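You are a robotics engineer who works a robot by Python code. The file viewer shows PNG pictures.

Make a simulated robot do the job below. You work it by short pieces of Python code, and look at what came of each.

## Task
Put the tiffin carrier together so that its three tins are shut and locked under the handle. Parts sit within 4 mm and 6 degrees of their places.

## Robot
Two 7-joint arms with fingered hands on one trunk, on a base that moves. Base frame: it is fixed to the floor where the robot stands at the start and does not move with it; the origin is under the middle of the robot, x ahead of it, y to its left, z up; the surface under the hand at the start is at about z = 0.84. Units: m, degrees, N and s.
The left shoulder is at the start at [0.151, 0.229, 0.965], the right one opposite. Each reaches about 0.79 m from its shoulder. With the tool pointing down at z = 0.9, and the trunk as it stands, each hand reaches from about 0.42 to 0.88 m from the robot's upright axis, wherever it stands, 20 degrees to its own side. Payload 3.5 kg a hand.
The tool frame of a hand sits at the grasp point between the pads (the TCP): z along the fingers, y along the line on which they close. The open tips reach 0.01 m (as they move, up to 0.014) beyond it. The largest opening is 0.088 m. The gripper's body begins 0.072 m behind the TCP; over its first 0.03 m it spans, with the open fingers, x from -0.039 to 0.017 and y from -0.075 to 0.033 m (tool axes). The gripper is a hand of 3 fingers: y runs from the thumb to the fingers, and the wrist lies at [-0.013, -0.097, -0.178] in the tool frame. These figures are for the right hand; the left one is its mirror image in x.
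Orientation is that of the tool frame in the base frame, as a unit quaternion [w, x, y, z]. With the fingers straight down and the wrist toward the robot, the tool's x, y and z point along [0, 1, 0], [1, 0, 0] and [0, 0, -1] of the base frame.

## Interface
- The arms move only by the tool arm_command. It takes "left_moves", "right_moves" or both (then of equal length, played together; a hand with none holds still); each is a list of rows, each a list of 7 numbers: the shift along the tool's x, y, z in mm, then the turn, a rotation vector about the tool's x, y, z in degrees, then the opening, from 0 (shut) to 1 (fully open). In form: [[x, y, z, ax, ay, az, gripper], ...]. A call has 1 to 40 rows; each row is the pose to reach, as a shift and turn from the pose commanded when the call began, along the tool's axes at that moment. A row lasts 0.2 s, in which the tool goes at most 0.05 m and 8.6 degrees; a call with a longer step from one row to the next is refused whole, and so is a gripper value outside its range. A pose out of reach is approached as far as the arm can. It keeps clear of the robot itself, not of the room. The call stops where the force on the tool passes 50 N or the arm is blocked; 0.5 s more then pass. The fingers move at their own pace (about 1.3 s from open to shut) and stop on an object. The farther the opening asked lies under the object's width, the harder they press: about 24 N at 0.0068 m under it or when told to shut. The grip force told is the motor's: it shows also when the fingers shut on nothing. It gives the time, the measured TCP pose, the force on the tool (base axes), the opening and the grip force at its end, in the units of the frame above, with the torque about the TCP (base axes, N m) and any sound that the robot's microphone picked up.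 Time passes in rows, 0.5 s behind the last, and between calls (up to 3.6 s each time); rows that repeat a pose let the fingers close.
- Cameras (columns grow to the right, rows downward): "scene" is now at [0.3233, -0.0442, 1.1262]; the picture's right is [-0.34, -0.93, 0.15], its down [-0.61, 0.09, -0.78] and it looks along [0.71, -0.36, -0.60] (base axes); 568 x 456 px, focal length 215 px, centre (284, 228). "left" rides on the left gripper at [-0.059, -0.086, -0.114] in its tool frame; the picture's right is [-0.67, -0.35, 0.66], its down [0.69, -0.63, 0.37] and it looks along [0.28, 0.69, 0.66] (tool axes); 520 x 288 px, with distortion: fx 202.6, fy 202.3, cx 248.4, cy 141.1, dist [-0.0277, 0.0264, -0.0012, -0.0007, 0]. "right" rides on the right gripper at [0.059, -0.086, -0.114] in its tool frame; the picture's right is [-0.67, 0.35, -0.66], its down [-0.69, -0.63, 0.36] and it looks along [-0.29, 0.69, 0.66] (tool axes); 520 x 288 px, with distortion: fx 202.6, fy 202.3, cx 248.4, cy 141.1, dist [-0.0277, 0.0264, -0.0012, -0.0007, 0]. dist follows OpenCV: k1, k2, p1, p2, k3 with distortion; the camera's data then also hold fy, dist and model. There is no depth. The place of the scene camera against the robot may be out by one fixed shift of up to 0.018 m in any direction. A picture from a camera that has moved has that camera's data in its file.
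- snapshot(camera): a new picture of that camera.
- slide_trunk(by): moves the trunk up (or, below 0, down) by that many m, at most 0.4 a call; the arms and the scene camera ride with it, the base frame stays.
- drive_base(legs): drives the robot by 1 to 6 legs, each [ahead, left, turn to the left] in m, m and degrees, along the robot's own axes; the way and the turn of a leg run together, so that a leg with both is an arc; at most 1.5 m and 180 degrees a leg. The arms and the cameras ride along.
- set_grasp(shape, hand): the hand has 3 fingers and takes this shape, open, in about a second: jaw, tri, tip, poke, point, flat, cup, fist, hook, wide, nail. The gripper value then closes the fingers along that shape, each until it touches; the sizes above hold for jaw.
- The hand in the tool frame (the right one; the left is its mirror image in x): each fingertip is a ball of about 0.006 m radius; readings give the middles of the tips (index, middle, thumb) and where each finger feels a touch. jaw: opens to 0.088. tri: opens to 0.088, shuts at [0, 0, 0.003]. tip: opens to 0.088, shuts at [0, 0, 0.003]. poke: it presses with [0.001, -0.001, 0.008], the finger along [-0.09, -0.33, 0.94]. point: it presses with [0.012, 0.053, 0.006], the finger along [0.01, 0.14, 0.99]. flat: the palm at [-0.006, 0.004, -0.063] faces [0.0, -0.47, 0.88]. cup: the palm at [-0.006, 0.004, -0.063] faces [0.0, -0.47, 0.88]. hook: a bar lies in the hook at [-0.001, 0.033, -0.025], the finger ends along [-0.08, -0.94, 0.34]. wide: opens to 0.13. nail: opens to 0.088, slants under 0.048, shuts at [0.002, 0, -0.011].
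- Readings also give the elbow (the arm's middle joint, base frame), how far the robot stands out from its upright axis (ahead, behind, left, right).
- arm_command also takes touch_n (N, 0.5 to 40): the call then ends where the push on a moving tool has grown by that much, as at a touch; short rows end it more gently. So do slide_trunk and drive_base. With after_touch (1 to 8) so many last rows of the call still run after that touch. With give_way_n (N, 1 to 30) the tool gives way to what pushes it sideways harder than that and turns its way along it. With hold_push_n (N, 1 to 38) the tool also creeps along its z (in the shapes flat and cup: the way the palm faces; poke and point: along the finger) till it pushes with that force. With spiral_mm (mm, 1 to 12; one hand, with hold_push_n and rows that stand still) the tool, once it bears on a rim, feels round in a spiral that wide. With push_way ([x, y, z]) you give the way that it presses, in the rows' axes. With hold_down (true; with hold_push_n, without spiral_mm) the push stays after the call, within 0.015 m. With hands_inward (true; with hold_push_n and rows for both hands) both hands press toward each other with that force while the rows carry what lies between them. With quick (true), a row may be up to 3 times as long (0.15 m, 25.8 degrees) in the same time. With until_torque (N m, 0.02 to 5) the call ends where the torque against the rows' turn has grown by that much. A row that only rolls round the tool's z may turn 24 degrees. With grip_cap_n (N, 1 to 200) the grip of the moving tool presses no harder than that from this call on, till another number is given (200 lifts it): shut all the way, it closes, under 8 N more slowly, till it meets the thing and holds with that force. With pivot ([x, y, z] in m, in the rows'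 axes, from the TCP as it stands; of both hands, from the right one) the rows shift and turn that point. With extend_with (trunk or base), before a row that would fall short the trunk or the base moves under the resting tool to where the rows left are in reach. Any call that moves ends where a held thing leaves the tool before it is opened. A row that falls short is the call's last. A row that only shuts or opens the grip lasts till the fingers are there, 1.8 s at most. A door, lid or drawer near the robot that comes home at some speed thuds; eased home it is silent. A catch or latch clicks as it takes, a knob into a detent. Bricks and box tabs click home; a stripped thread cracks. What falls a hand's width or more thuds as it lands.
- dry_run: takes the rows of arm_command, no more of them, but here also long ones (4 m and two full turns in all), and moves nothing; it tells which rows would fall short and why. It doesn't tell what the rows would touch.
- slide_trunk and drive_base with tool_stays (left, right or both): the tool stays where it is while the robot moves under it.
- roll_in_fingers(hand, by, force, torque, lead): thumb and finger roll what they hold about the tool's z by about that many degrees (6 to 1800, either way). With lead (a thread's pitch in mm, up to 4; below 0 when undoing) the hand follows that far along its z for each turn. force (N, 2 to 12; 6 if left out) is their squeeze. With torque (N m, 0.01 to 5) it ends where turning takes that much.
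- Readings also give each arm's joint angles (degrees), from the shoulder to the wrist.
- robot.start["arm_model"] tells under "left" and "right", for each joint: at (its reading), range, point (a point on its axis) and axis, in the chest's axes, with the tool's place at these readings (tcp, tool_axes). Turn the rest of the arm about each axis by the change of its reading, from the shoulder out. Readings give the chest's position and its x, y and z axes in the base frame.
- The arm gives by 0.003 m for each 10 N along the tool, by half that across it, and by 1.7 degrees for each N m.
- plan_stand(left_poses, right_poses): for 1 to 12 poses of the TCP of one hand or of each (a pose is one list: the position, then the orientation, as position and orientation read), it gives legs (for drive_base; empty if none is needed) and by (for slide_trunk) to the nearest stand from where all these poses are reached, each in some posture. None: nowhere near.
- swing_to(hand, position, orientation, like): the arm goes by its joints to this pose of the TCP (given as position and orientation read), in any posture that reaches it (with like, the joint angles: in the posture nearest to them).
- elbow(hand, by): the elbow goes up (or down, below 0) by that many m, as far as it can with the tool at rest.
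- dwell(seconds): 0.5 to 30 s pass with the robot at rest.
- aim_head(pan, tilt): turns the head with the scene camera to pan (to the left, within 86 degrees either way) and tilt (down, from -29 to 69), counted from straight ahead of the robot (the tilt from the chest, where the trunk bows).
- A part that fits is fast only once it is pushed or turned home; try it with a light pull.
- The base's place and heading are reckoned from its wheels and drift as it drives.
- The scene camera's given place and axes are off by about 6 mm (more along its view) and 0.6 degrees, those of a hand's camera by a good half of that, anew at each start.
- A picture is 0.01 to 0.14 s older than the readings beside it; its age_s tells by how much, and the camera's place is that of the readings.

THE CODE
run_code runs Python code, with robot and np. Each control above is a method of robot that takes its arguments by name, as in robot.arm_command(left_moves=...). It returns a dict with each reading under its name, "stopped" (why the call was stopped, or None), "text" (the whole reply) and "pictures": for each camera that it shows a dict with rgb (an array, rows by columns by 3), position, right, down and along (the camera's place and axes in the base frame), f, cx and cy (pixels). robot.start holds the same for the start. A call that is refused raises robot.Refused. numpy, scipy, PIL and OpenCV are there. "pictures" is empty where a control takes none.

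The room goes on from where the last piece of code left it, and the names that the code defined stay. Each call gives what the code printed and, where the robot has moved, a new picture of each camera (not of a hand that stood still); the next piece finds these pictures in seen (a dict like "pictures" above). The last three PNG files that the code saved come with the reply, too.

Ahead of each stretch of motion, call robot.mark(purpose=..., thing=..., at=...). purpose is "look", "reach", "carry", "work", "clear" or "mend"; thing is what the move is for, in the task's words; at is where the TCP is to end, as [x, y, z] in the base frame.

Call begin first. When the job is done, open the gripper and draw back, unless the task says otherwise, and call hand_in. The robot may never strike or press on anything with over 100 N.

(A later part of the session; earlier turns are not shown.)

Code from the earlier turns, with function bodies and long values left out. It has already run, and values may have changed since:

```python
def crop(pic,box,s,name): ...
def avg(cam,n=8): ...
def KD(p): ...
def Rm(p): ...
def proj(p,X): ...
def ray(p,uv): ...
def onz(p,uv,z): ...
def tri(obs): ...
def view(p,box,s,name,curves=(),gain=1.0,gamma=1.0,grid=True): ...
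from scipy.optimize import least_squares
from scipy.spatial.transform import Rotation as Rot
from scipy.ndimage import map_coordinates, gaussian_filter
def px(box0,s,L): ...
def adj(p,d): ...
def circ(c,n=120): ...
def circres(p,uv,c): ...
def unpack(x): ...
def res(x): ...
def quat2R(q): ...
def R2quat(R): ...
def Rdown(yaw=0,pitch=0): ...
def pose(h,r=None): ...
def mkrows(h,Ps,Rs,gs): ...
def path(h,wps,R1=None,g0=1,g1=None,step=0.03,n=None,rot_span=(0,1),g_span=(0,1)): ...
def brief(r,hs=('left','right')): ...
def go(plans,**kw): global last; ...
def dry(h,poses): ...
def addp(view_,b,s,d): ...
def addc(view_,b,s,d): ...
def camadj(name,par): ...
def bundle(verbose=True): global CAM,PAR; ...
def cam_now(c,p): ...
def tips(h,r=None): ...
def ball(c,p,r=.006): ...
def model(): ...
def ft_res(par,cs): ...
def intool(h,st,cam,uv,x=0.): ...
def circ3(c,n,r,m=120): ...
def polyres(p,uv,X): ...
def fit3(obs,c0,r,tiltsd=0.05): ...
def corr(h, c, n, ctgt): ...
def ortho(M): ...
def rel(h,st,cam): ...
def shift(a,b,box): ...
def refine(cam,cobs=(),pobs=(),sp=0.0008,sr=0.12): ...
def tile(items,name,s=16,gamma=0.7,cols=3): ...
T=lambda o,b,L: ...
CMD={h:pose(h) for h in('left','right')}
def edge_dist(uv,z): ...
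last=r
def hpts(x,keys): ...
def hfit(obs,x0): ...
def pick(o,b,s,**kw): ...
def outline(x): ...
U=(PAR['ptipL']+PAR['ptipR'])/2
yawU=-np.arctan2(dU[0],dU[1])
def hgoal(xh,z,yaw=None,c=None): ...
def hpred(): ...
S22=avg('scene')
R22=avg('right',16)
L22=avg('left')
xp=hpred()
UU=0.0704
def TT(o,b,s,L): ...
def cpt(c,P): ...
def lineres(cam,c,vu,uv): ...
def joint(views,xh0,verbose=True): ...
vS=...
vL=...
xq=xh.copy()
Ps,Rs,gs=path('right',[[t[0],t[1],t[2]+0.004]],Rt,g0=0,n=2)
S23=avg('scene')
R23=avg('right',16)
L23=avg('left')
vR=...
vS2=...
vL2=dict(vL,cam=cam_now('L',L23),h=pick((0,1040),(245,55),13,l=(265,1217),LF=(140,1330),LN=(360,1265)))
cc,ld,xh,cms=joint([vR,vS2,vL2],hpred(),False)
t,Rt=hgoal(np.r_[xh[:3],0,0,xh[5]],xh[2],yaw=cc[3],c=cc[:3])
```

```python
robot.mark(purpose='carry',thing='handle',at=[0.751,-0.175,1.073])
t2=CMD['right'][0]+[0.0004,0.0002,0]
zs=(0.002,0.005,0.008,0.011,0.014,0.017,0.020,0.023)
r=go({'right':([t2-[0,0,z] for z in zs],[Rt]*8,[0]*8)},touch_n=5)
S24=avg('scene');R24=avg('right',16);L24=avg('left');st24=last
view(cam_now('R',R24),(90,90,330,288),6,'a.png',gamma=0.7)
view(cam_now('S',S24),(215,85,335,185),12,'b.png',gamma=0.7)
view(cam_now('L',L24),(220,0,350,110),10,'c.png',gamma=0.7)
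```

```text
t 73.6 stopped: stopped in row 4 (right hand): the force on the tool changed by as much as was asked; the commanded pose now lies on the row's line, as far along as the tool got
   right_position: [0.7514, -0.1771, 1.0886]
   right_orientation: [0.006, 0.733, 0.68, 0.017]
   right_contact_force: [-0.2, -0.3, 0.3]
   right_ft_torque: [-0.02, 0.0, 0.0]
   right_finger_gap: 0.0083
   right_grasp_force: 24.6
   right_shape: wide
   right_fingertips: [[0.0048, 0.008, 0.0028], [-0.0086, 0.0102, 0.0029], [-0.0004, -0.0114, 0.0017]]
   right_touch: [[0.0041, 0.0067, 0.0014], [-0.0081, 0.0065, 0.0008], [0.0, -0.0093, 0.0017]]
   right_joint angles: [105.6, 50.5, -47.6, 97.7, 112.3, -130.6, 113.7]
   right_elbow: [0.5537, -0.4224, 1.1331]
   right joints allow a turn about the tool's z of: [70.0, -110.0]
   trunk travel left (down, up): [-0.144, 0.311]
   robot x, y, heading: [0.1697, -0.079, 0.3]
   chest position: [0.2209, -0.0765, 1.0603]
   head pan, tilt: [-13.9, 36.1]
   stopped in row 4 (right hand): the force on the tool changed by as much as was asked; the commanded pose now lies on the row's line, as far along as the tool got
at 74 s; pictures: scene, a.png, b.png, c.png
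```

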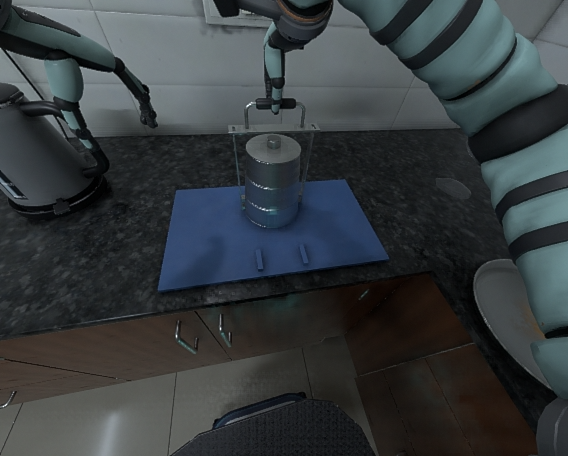

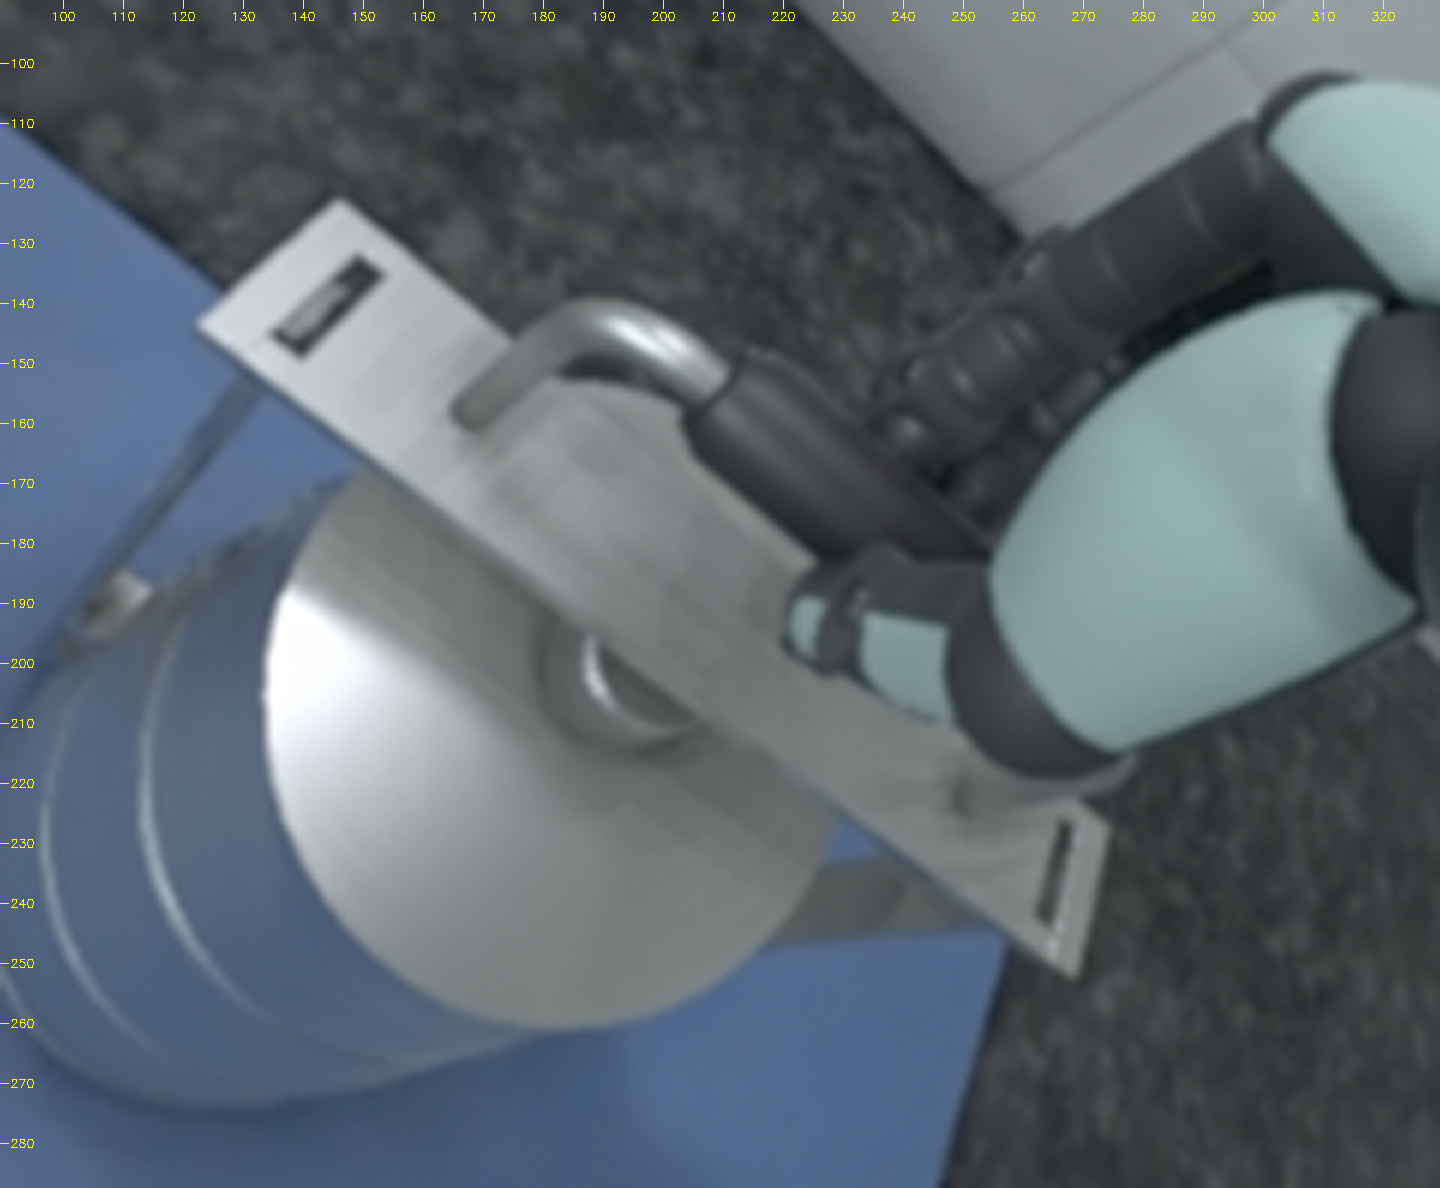

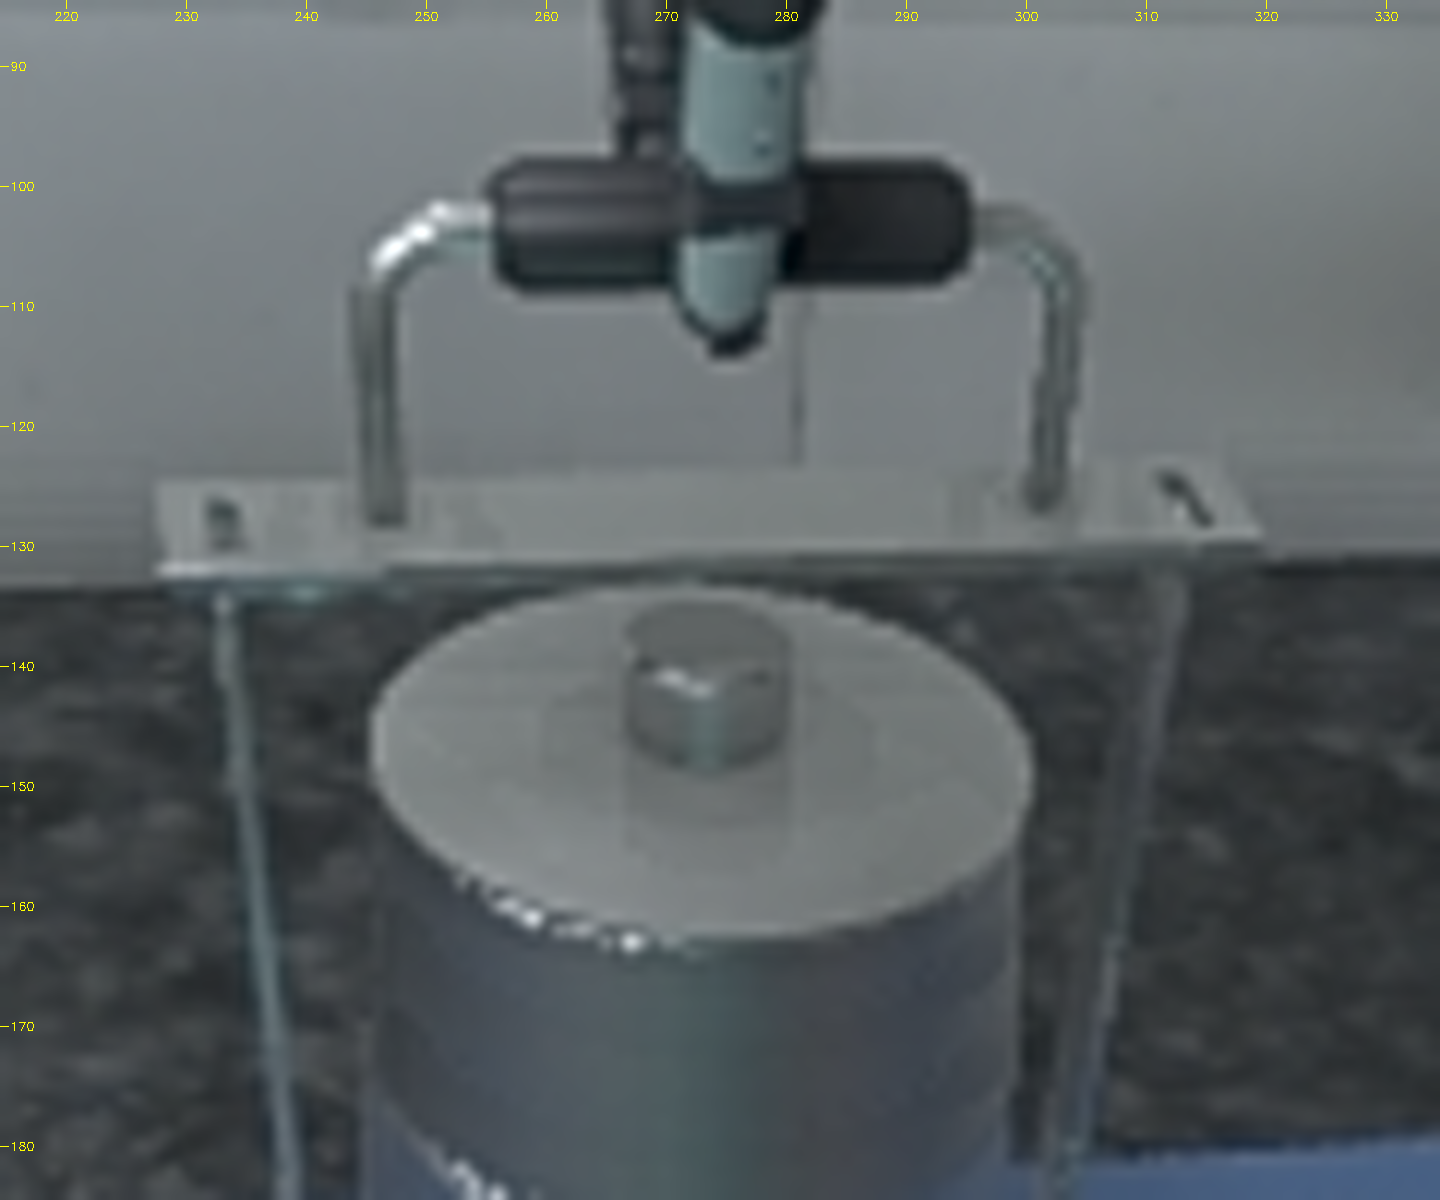

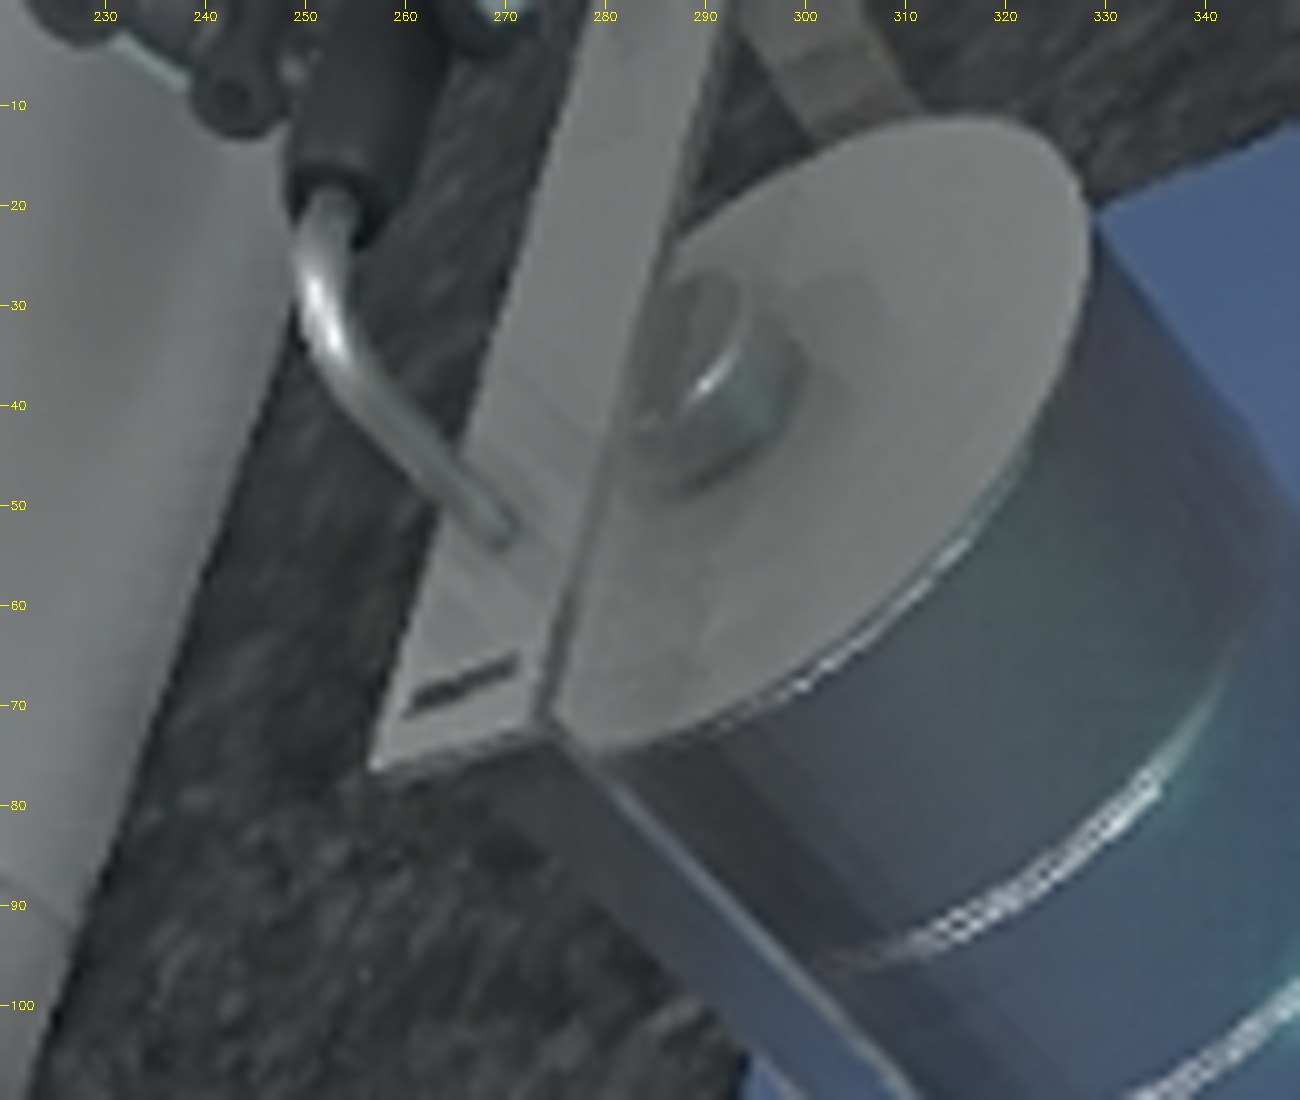

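```python
tile([(R24,(118,117,158,157)),(R24,(246,218,286,258)),(R24,(105,148,145,188)),(R24,(216,220,256,260)),(S24,(220,112,260,152)),(S24,(290,112,330,152)),(L24,(245,55,285,95)),(L24,(275,0,315,40))],'a.png',s=13)
tile([(R23,(130,126,158,154)),(R24,(130,126,158,154))],'b.png',s=26,gamma=1)
print(shift(S23,S24,(240,140,305,225)),shift(L23,L24,(300,20,380,135)),shift(S23,S24,(228,138,244,200)),shift(S23,S24,(300,138,318,200)))
print(cam_now('R',R24)['position']-cam_now('R',R23)['position'])
```

```text
[-0.0172 -0.0171] [-0.0497 -0.0478] [ 0.0105 -0.0287] [-0.0058 -0.0479]
[ 0.0004 -0.0003 -0.0012]
at 74 s; pictures: a.png, b.png
```

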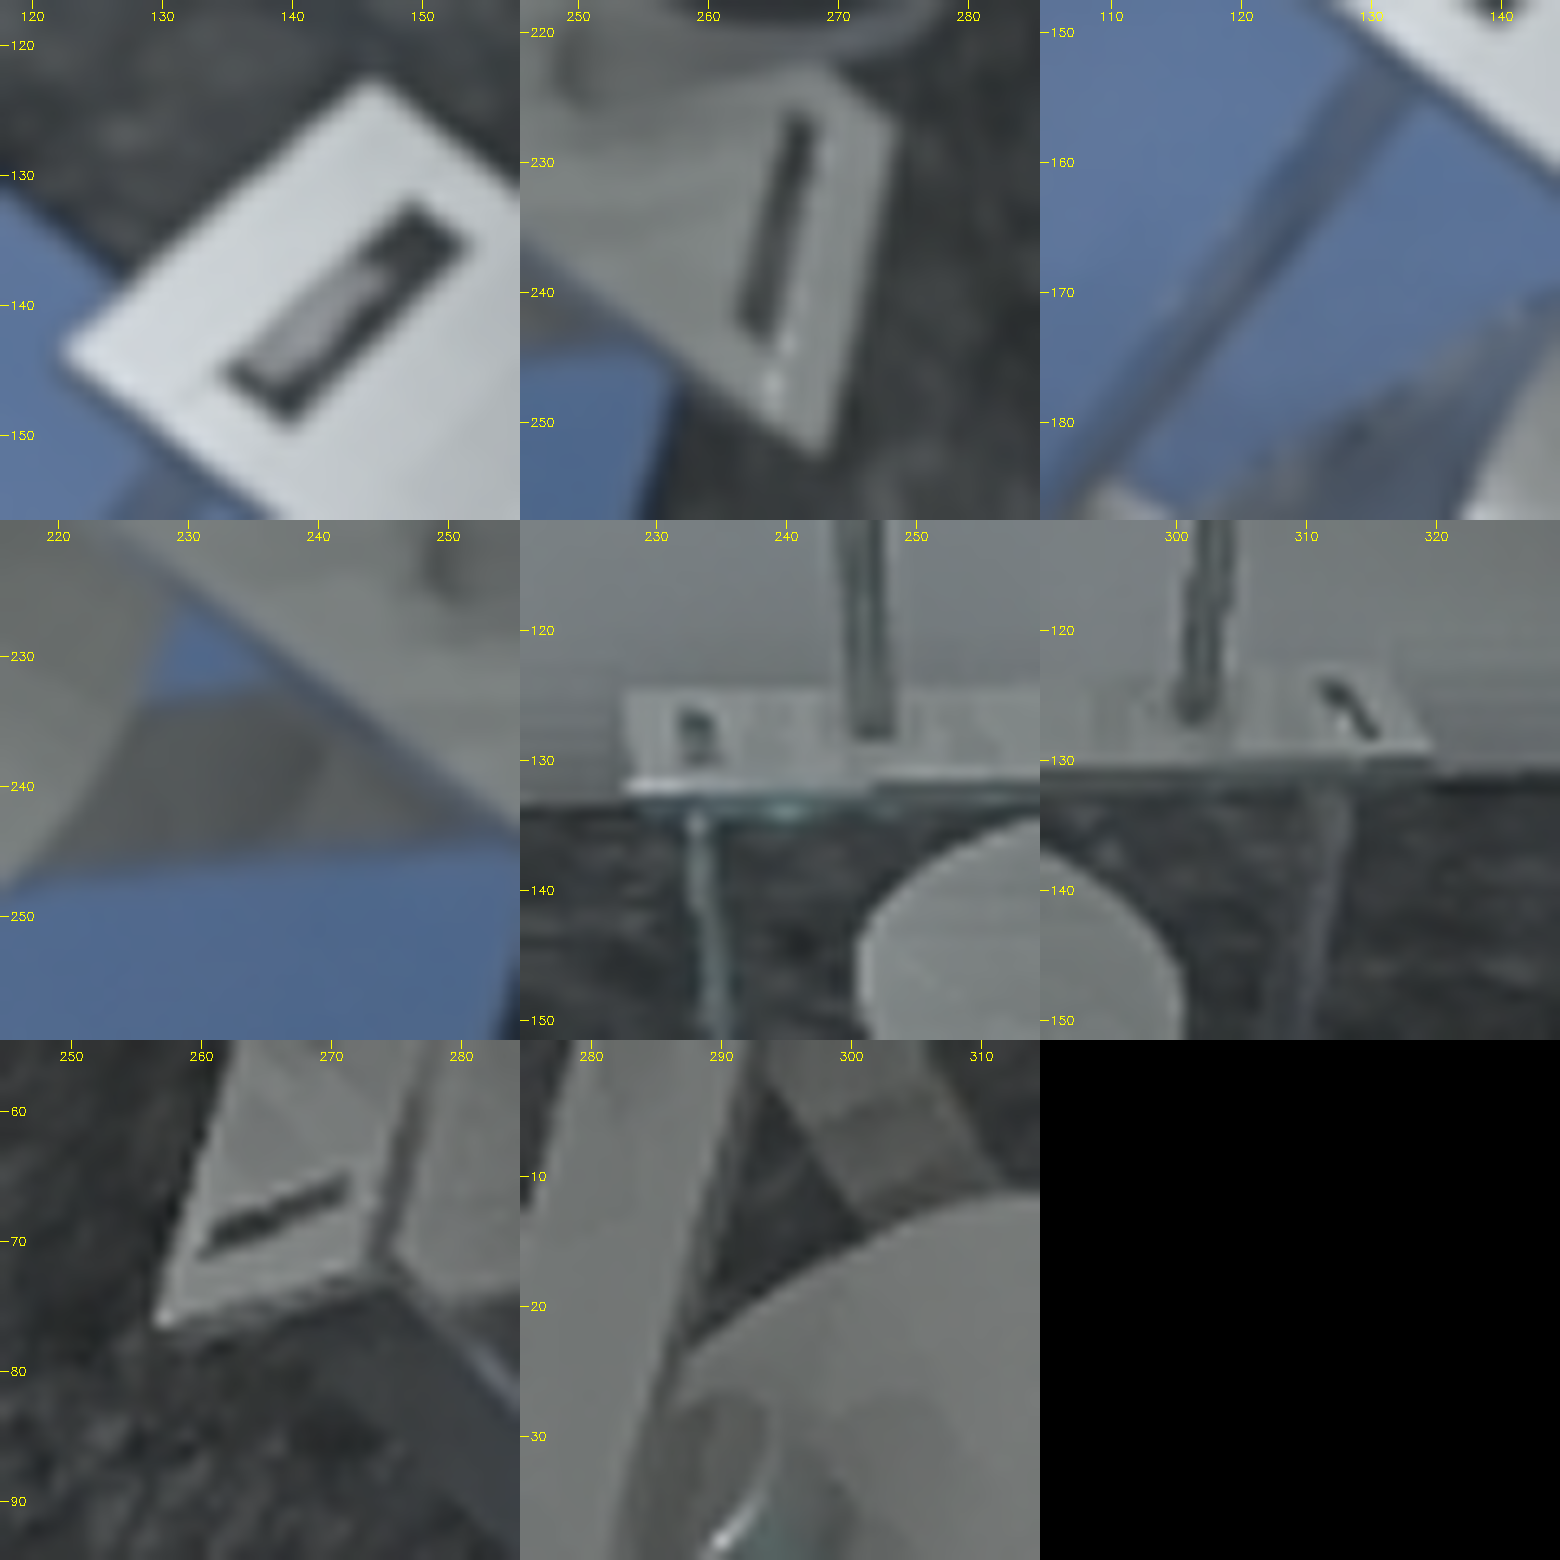

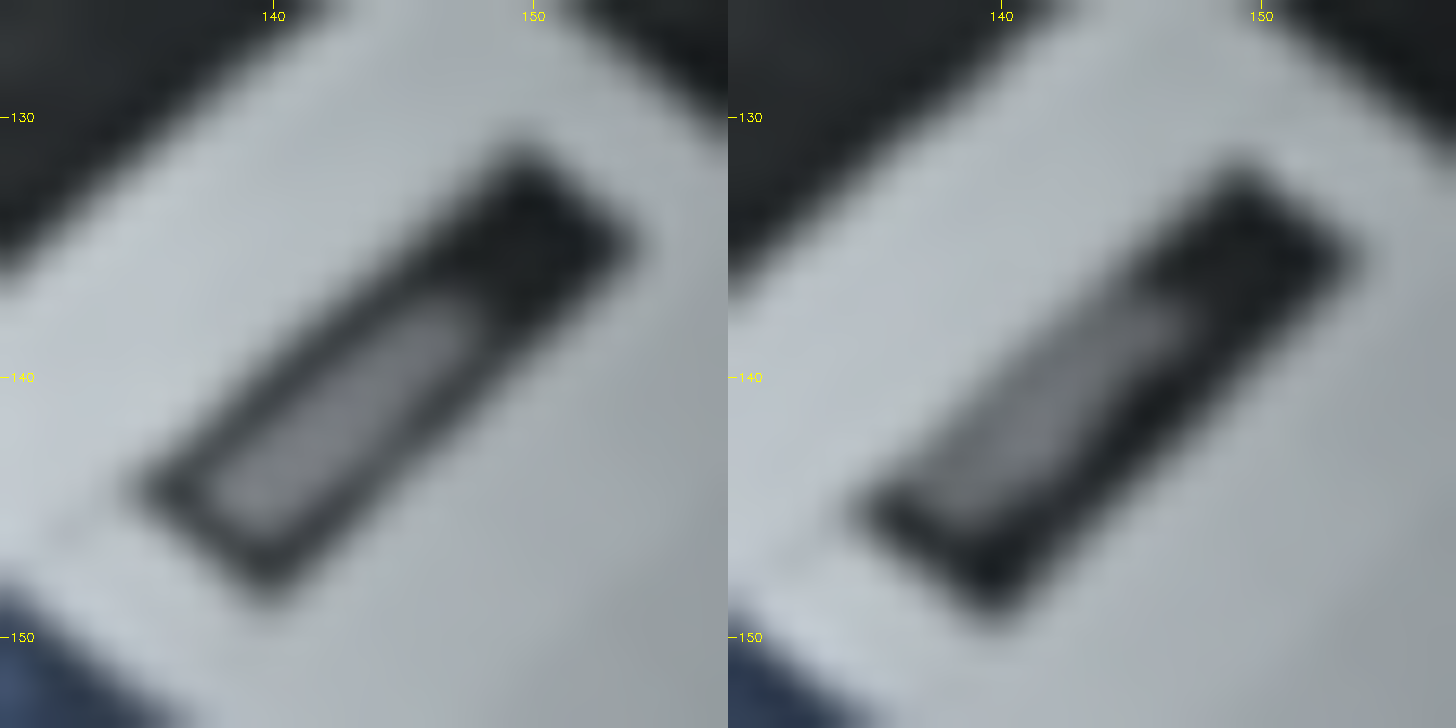

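```python
vR=dict(cam=cam_now('R',R24),
 lines=[((-.004,UU),TT((1040,0),(105,148),13,[(1372,100),(1245,270),(1115,430)]),.5),((-.008,-UU-.0012),TT((0,520),(216,220),13,[(30,882),(440,842)]),.5),((.008,-UU+.0012),TT((0,520),(216,220),13,[(160,708),(270,696)]),.5)],
 cp=[((.0052,UU,0),TT((0,0),(118,117),13,[(378,266)])[0],.6)],
 lid=px((90,90),6,[(366,467),(306,555),(274,640),(265,730),(285,835),(346,928),(448,1000),(563,1029),(673,1005),(775,935),(832,832)]),
 h={**pick((0,0),(118,117),13,LF=(373,70),LN=(54,350),lof=(412,196),lif=(476,244),lin=(290,431),lon=(215,372)),**pick((520,0),(246,218),13,RN=(823,461),RF=(901,127),rif=(790,103),rin=(733,322))})
vS2=dict(vS,cam=cam_now('S',S24),h={**pick((520,520),(220,112),13,l=(699,738),LN=(628,792),LF=(620,688)),**pick((1040,520),(290,112),13,r=(1350,708),RN=(1439,753))})
vL2=dict(vL,cam=cam_now('L',L24),h=pick((0,1040),(245,55),13,l=(276,1216),LF=(152,1329),LN=(366,1262)))
cc,ld,xh,cms=joint([vR,vS2,vL2],hpred(),False)
```

```text
cost 35.6 123 carrier [ 0.7483 -0.1774  1.0474] -3.2900370568885577 lid [ 0.7477 -0.1776  1.0147  0.0511]
handle [ 0.7481 -0.1786  1.052 ] [ 0.1015  0.3486 -2.4843] sd [0.2441 0.7764 0.2038]
slot - tip (mm: across, along, up) L,R [-1.09 -1.25  4.72  0.88 -1.03  4.49] sd [0.44 0.21 0.82 0.37 0.21 0.82]
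at 74 s; pictures: none, as the robot has not moved
```

```python
robot.mark(purpose='carry',thing='handle',at=[0.751,-0.176,1.073])
CMD['right']=pose('right')
t,Rt=hgoal(np.r_[xh[:3],0,0,xh[5]],xh[2]+0.0003,yaw=cc[3],c=cc[:3]); print(t-CMD['right'][0],np.degrees(Rot.from_matrix(Rt@CMD['right'][1].T).as_rotvec()))
r=go({'right':([t],[Rt],[0])})
S25=avg('scene');R25=avg('right',16);L25=avg('left');st25=last
tile([(R25,(118,117,158,157)),(R25,(246,218,286,258)),(R25,(105,148,145,188)),(R25,(216,220,256,260)),(S25,(220,112,260,152)),(S25,(290,112,330,152)),(L25,(245,55,285,95)),(L25,(275,0,315,40))],'a.png',s=13)
tile([(R24,(130,126,158,154)),(R25,(130,126,158,154))],'b.png',s=26,gamma=1)
```

```text
[0.0002 0.0011 0.0003] [ 0.     -0.     -0.8058]
t 74.3 stopped: None
   right_position: [0.7522, -0.1753, 1.0879]
   right_orientation: [0.006, 0.739, 0.673, 0.017]
   right_contact_force: [-0.1, 0.0, -1.4]
   right_ft_torque: [0.0, 0.0, -0.02]
   right_finger_gap: 0.0083
   right_grasp_force: 23.4
   right_shape: wide
   right_fingertips: [[0.0048, 0.008, 0.0028], [-0.0086, 0.0102, 0.0029], [-0.0004, -0.0114, 0.0017]]
   right_touch: [[0.0042, 0.0059, 0.0021], [-0.0094, 0.0057, 0.0022], [-0.0001, -0.0097, 0.0009]]
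   right_joint angles: [106.2, 50.2, -48.5, 97.3, 112.4, -130.8, 115.0]
   right_elbow: [0.556, -0.4213, 1.1335]
   right joints allow a turn about the tool's z of: [70.0, -120.0]
   trunk travel left (down, up): [-0.144, 0.311]
   robot x, y, heading: [0.1697, -0.079, 0.3]
   chest position: [0.2213, -0.0763, 1.0603]
   head pan, tilt: [-13.9, 36.1]
at 74 s; pictures: scene, a.png, b.png
```

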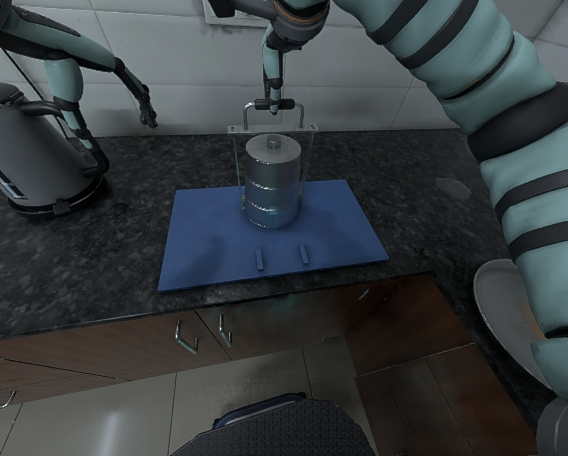

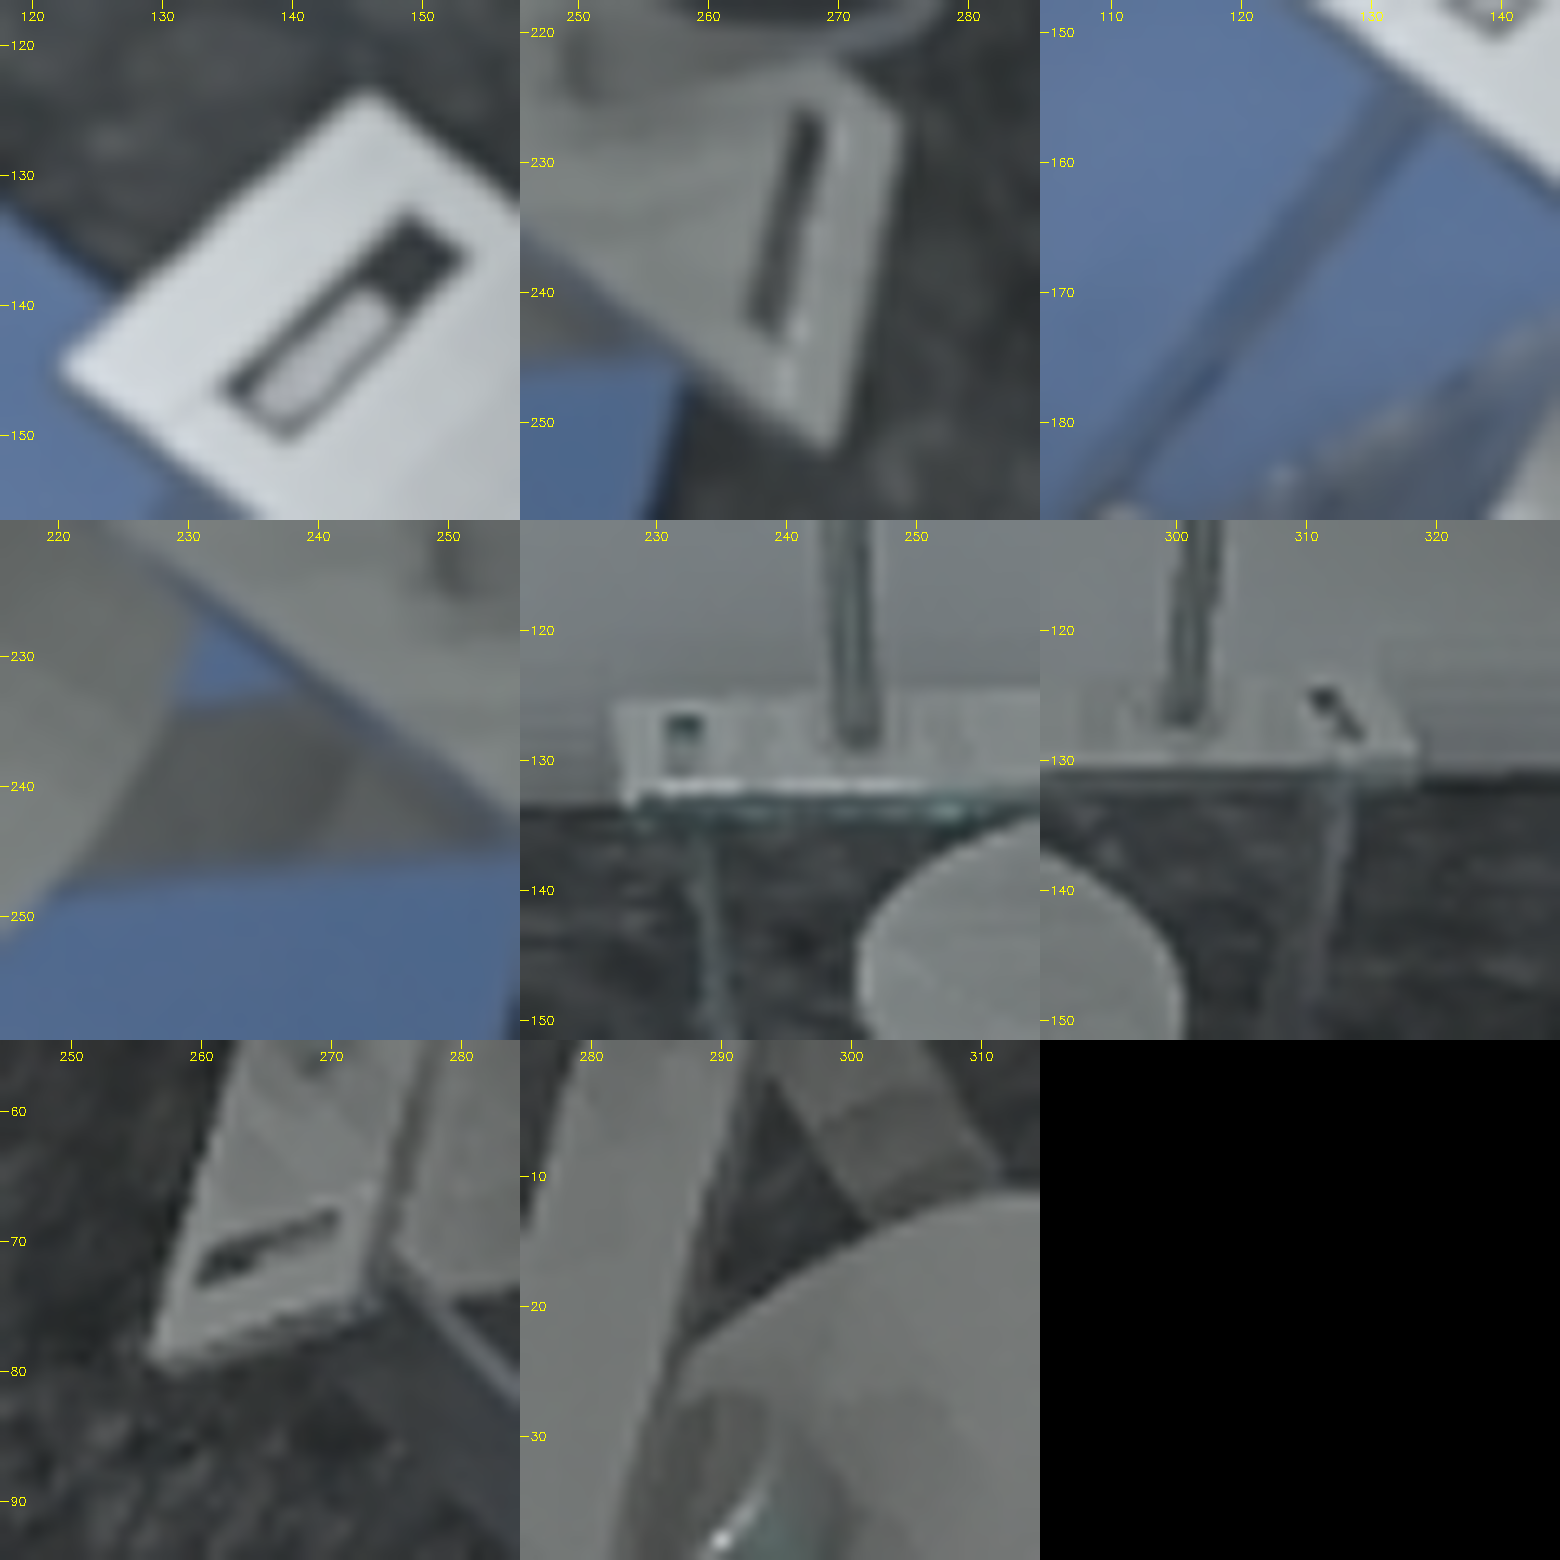

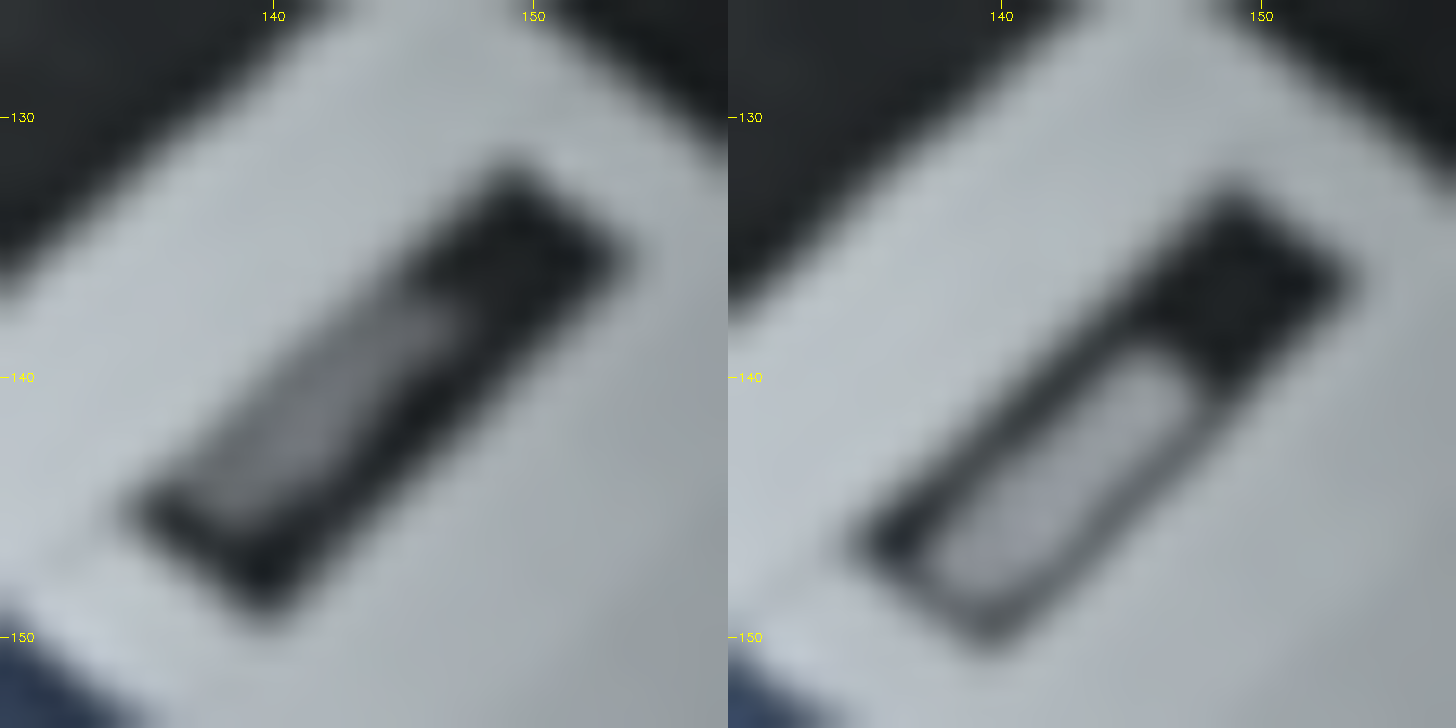

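```python
def edge_refine(pic,c,uv,cam,w=3.):
    # snap lid-edge guesses to the strongest gradient along the normal
    g=gaussian_filter(np.mean(pic['rgb'],2),.5); out=[]; cen=proj(cam,c[:3])[0]
    U_=proj(cam,circ(c,720))
    for u in uv:
        i=np.linalg.norm(U_-u,axis=1).argmin(); t=U_[(i+1)%720]-U_[i-1]; t/=np.linalg.norm(t); n=np.array([t[1],-t[0]]); n*=np.sign(n@(U_[i]-cen))
        s=np.arange(-w,w,.05); P=U_[i]+s[:,None]*n; v=map_coordinates(g,[P[:,1],P[:,0]],order=3); k=np.argmin(np.gradient(v)); out.append(P[k])
    return np.array(out)
cr=cam_now('R',R25)
vR=dict(cam=cr,
 lines=[((-.004,UU),TT((1040,0),(105,148),13,[(1395,110),(1280,265),(1150,430)]),.5),((-.008,-UU-.0012),TT((0,520),(216,220),13,[(70,905),(460,860)]),.5),((.008,-UU+.0012),TT((0,520),(216,220),13,[(190,710),(280,700)]),.5)],
 cp=[((.0052,UU,0),TT((0,0),(118,117),13,[(383,296)])[0],.6)],
 lid=edge_refine(R25,ld,vR['lid'][1:-1],cr,4),
 h={**pick((0,0),(118,117),13,LF=(368,84),LN=(52,368),lof=(409,207),lif=(473,257),lin=(288,447),lon=(214,388)),**pick((520,0),(246,218),13,RN=(833,458),RF=(908,123),rif=(797,103),rin=(744,320))})
vS2=dict(vS,cam=cam_now('S',S25),h={**pick((520,520),(220,112),13,l=(686,748),LN=(620,802),LF=(610,700)),**pick((1040,520),(290,112),13,r=(1337,714),RN=(1425,760))})
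vL2=dict(vL,cam=cam_now('L',L25),h=pick((0,1040),(245,55),13,l=(268,1248),LF=(145,1362),LN=(358,1296)))
print(shift(S24,S25,(240,140,305,225)),shift(L24,L25,(300,20,380,135)))
cc,ld,xh,cms=joint([vR,vS2,vL2],hpred(),False)
```

```text
[ 0.0902 -0.03  ] [ 0.1104 -0.0815]
cost 26.0 121 carrier [ 0.7482 -0.1769  1.0474] -3.2405562924503495 lid [ 0.748  -0.177   1.0145  0.0512]
handle [ 0.7494 -0.1767  1.05  ] [-0.2161  0.5597 -3.075 ] sd [0.2515 0.7815 0.2066]
slot - tip (mm: across, along, up) L,R [1.01 0.16 2.25 1.42 0.36 2.82] sd [0.45 0.2  0.83 0.37 0.2  0.82]
at 74 s; pictures: none, as the robot has not moved
```

```python
CMD['right']=pose('right'); p,R=CMD['right']
zs=(0.002,0.005,0.008,0.011,0.014,0.017,0.020)
r=go({'right':([p+[-0.001,0,-z] for z in zs],[R]*7,[0]*7)},touch_n=7)
S26=avg('scene');R26=avg('right',16);L26=avg('left');st26=last
view(cam_now('R',R26),(90,90,330,288),6,'a.png',gamma=0.7)
view(cam_now('S',S26),(215,85,335,185),12,'b.png',gamma=0.7)
view(cam_now('L',L26),(220,0,350,110),10,'c.png',gamma=0.7)
```

```text
t 76.4 stopped: stopped in row 7 (right hand): the force on the tool changed by as much as was asked; the commanded pose now lies on the row's line, as far along as the tool got
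   right_position: [0.7509, -0.1751, 1.0737]
   right_orientation: [0.006, 0.739, 0.673, 0.017]
   right_contact_force: [-0.3, 0.9, -0.5]
   right_ft_torque: [0.02, -0.05, 0.02]
   right_finger_gap: 0.0079
   right_grasp_force: 23.9
   right_shape: wide
   right_fingertips: [[0.0048, 0.008, 0.0028], [-0.0085, 0.009, 0.0034], [-0.0004, -0.0114, 0.0017]]
   right_touch: [[0.0049, 0.0055, 0.0025], [-0.0086, 0.0066, 0.0026], [0.0005, -0.0091, 0.0012]]
   right_joint angles: [104.5, 50.7, -48.9, 99.4, 110.8, -129.4, 115.4]
   right_elbow: [0.5557, -0.4273, 1.1273]
   right joints allow a turn about the tool's z of: [70.0, -120.0]
   trunk travel left (down, up): [-0.144, 0.311]
   robot x, y, heading: [0.1697, -0.079, 0.3]
   chest position: [0.2209, -0.0766, 1.0603]
   head pan, tilt: [-13.9, 36.1]
   heard: snap
   stopped in row 7 (right hand): the force on the tool changed by as much as was asked; the commanded pose now lies on the row's line, as far along as the tool got
at 76 s; pictures: scene, right, a.png, b.png, c.png
```

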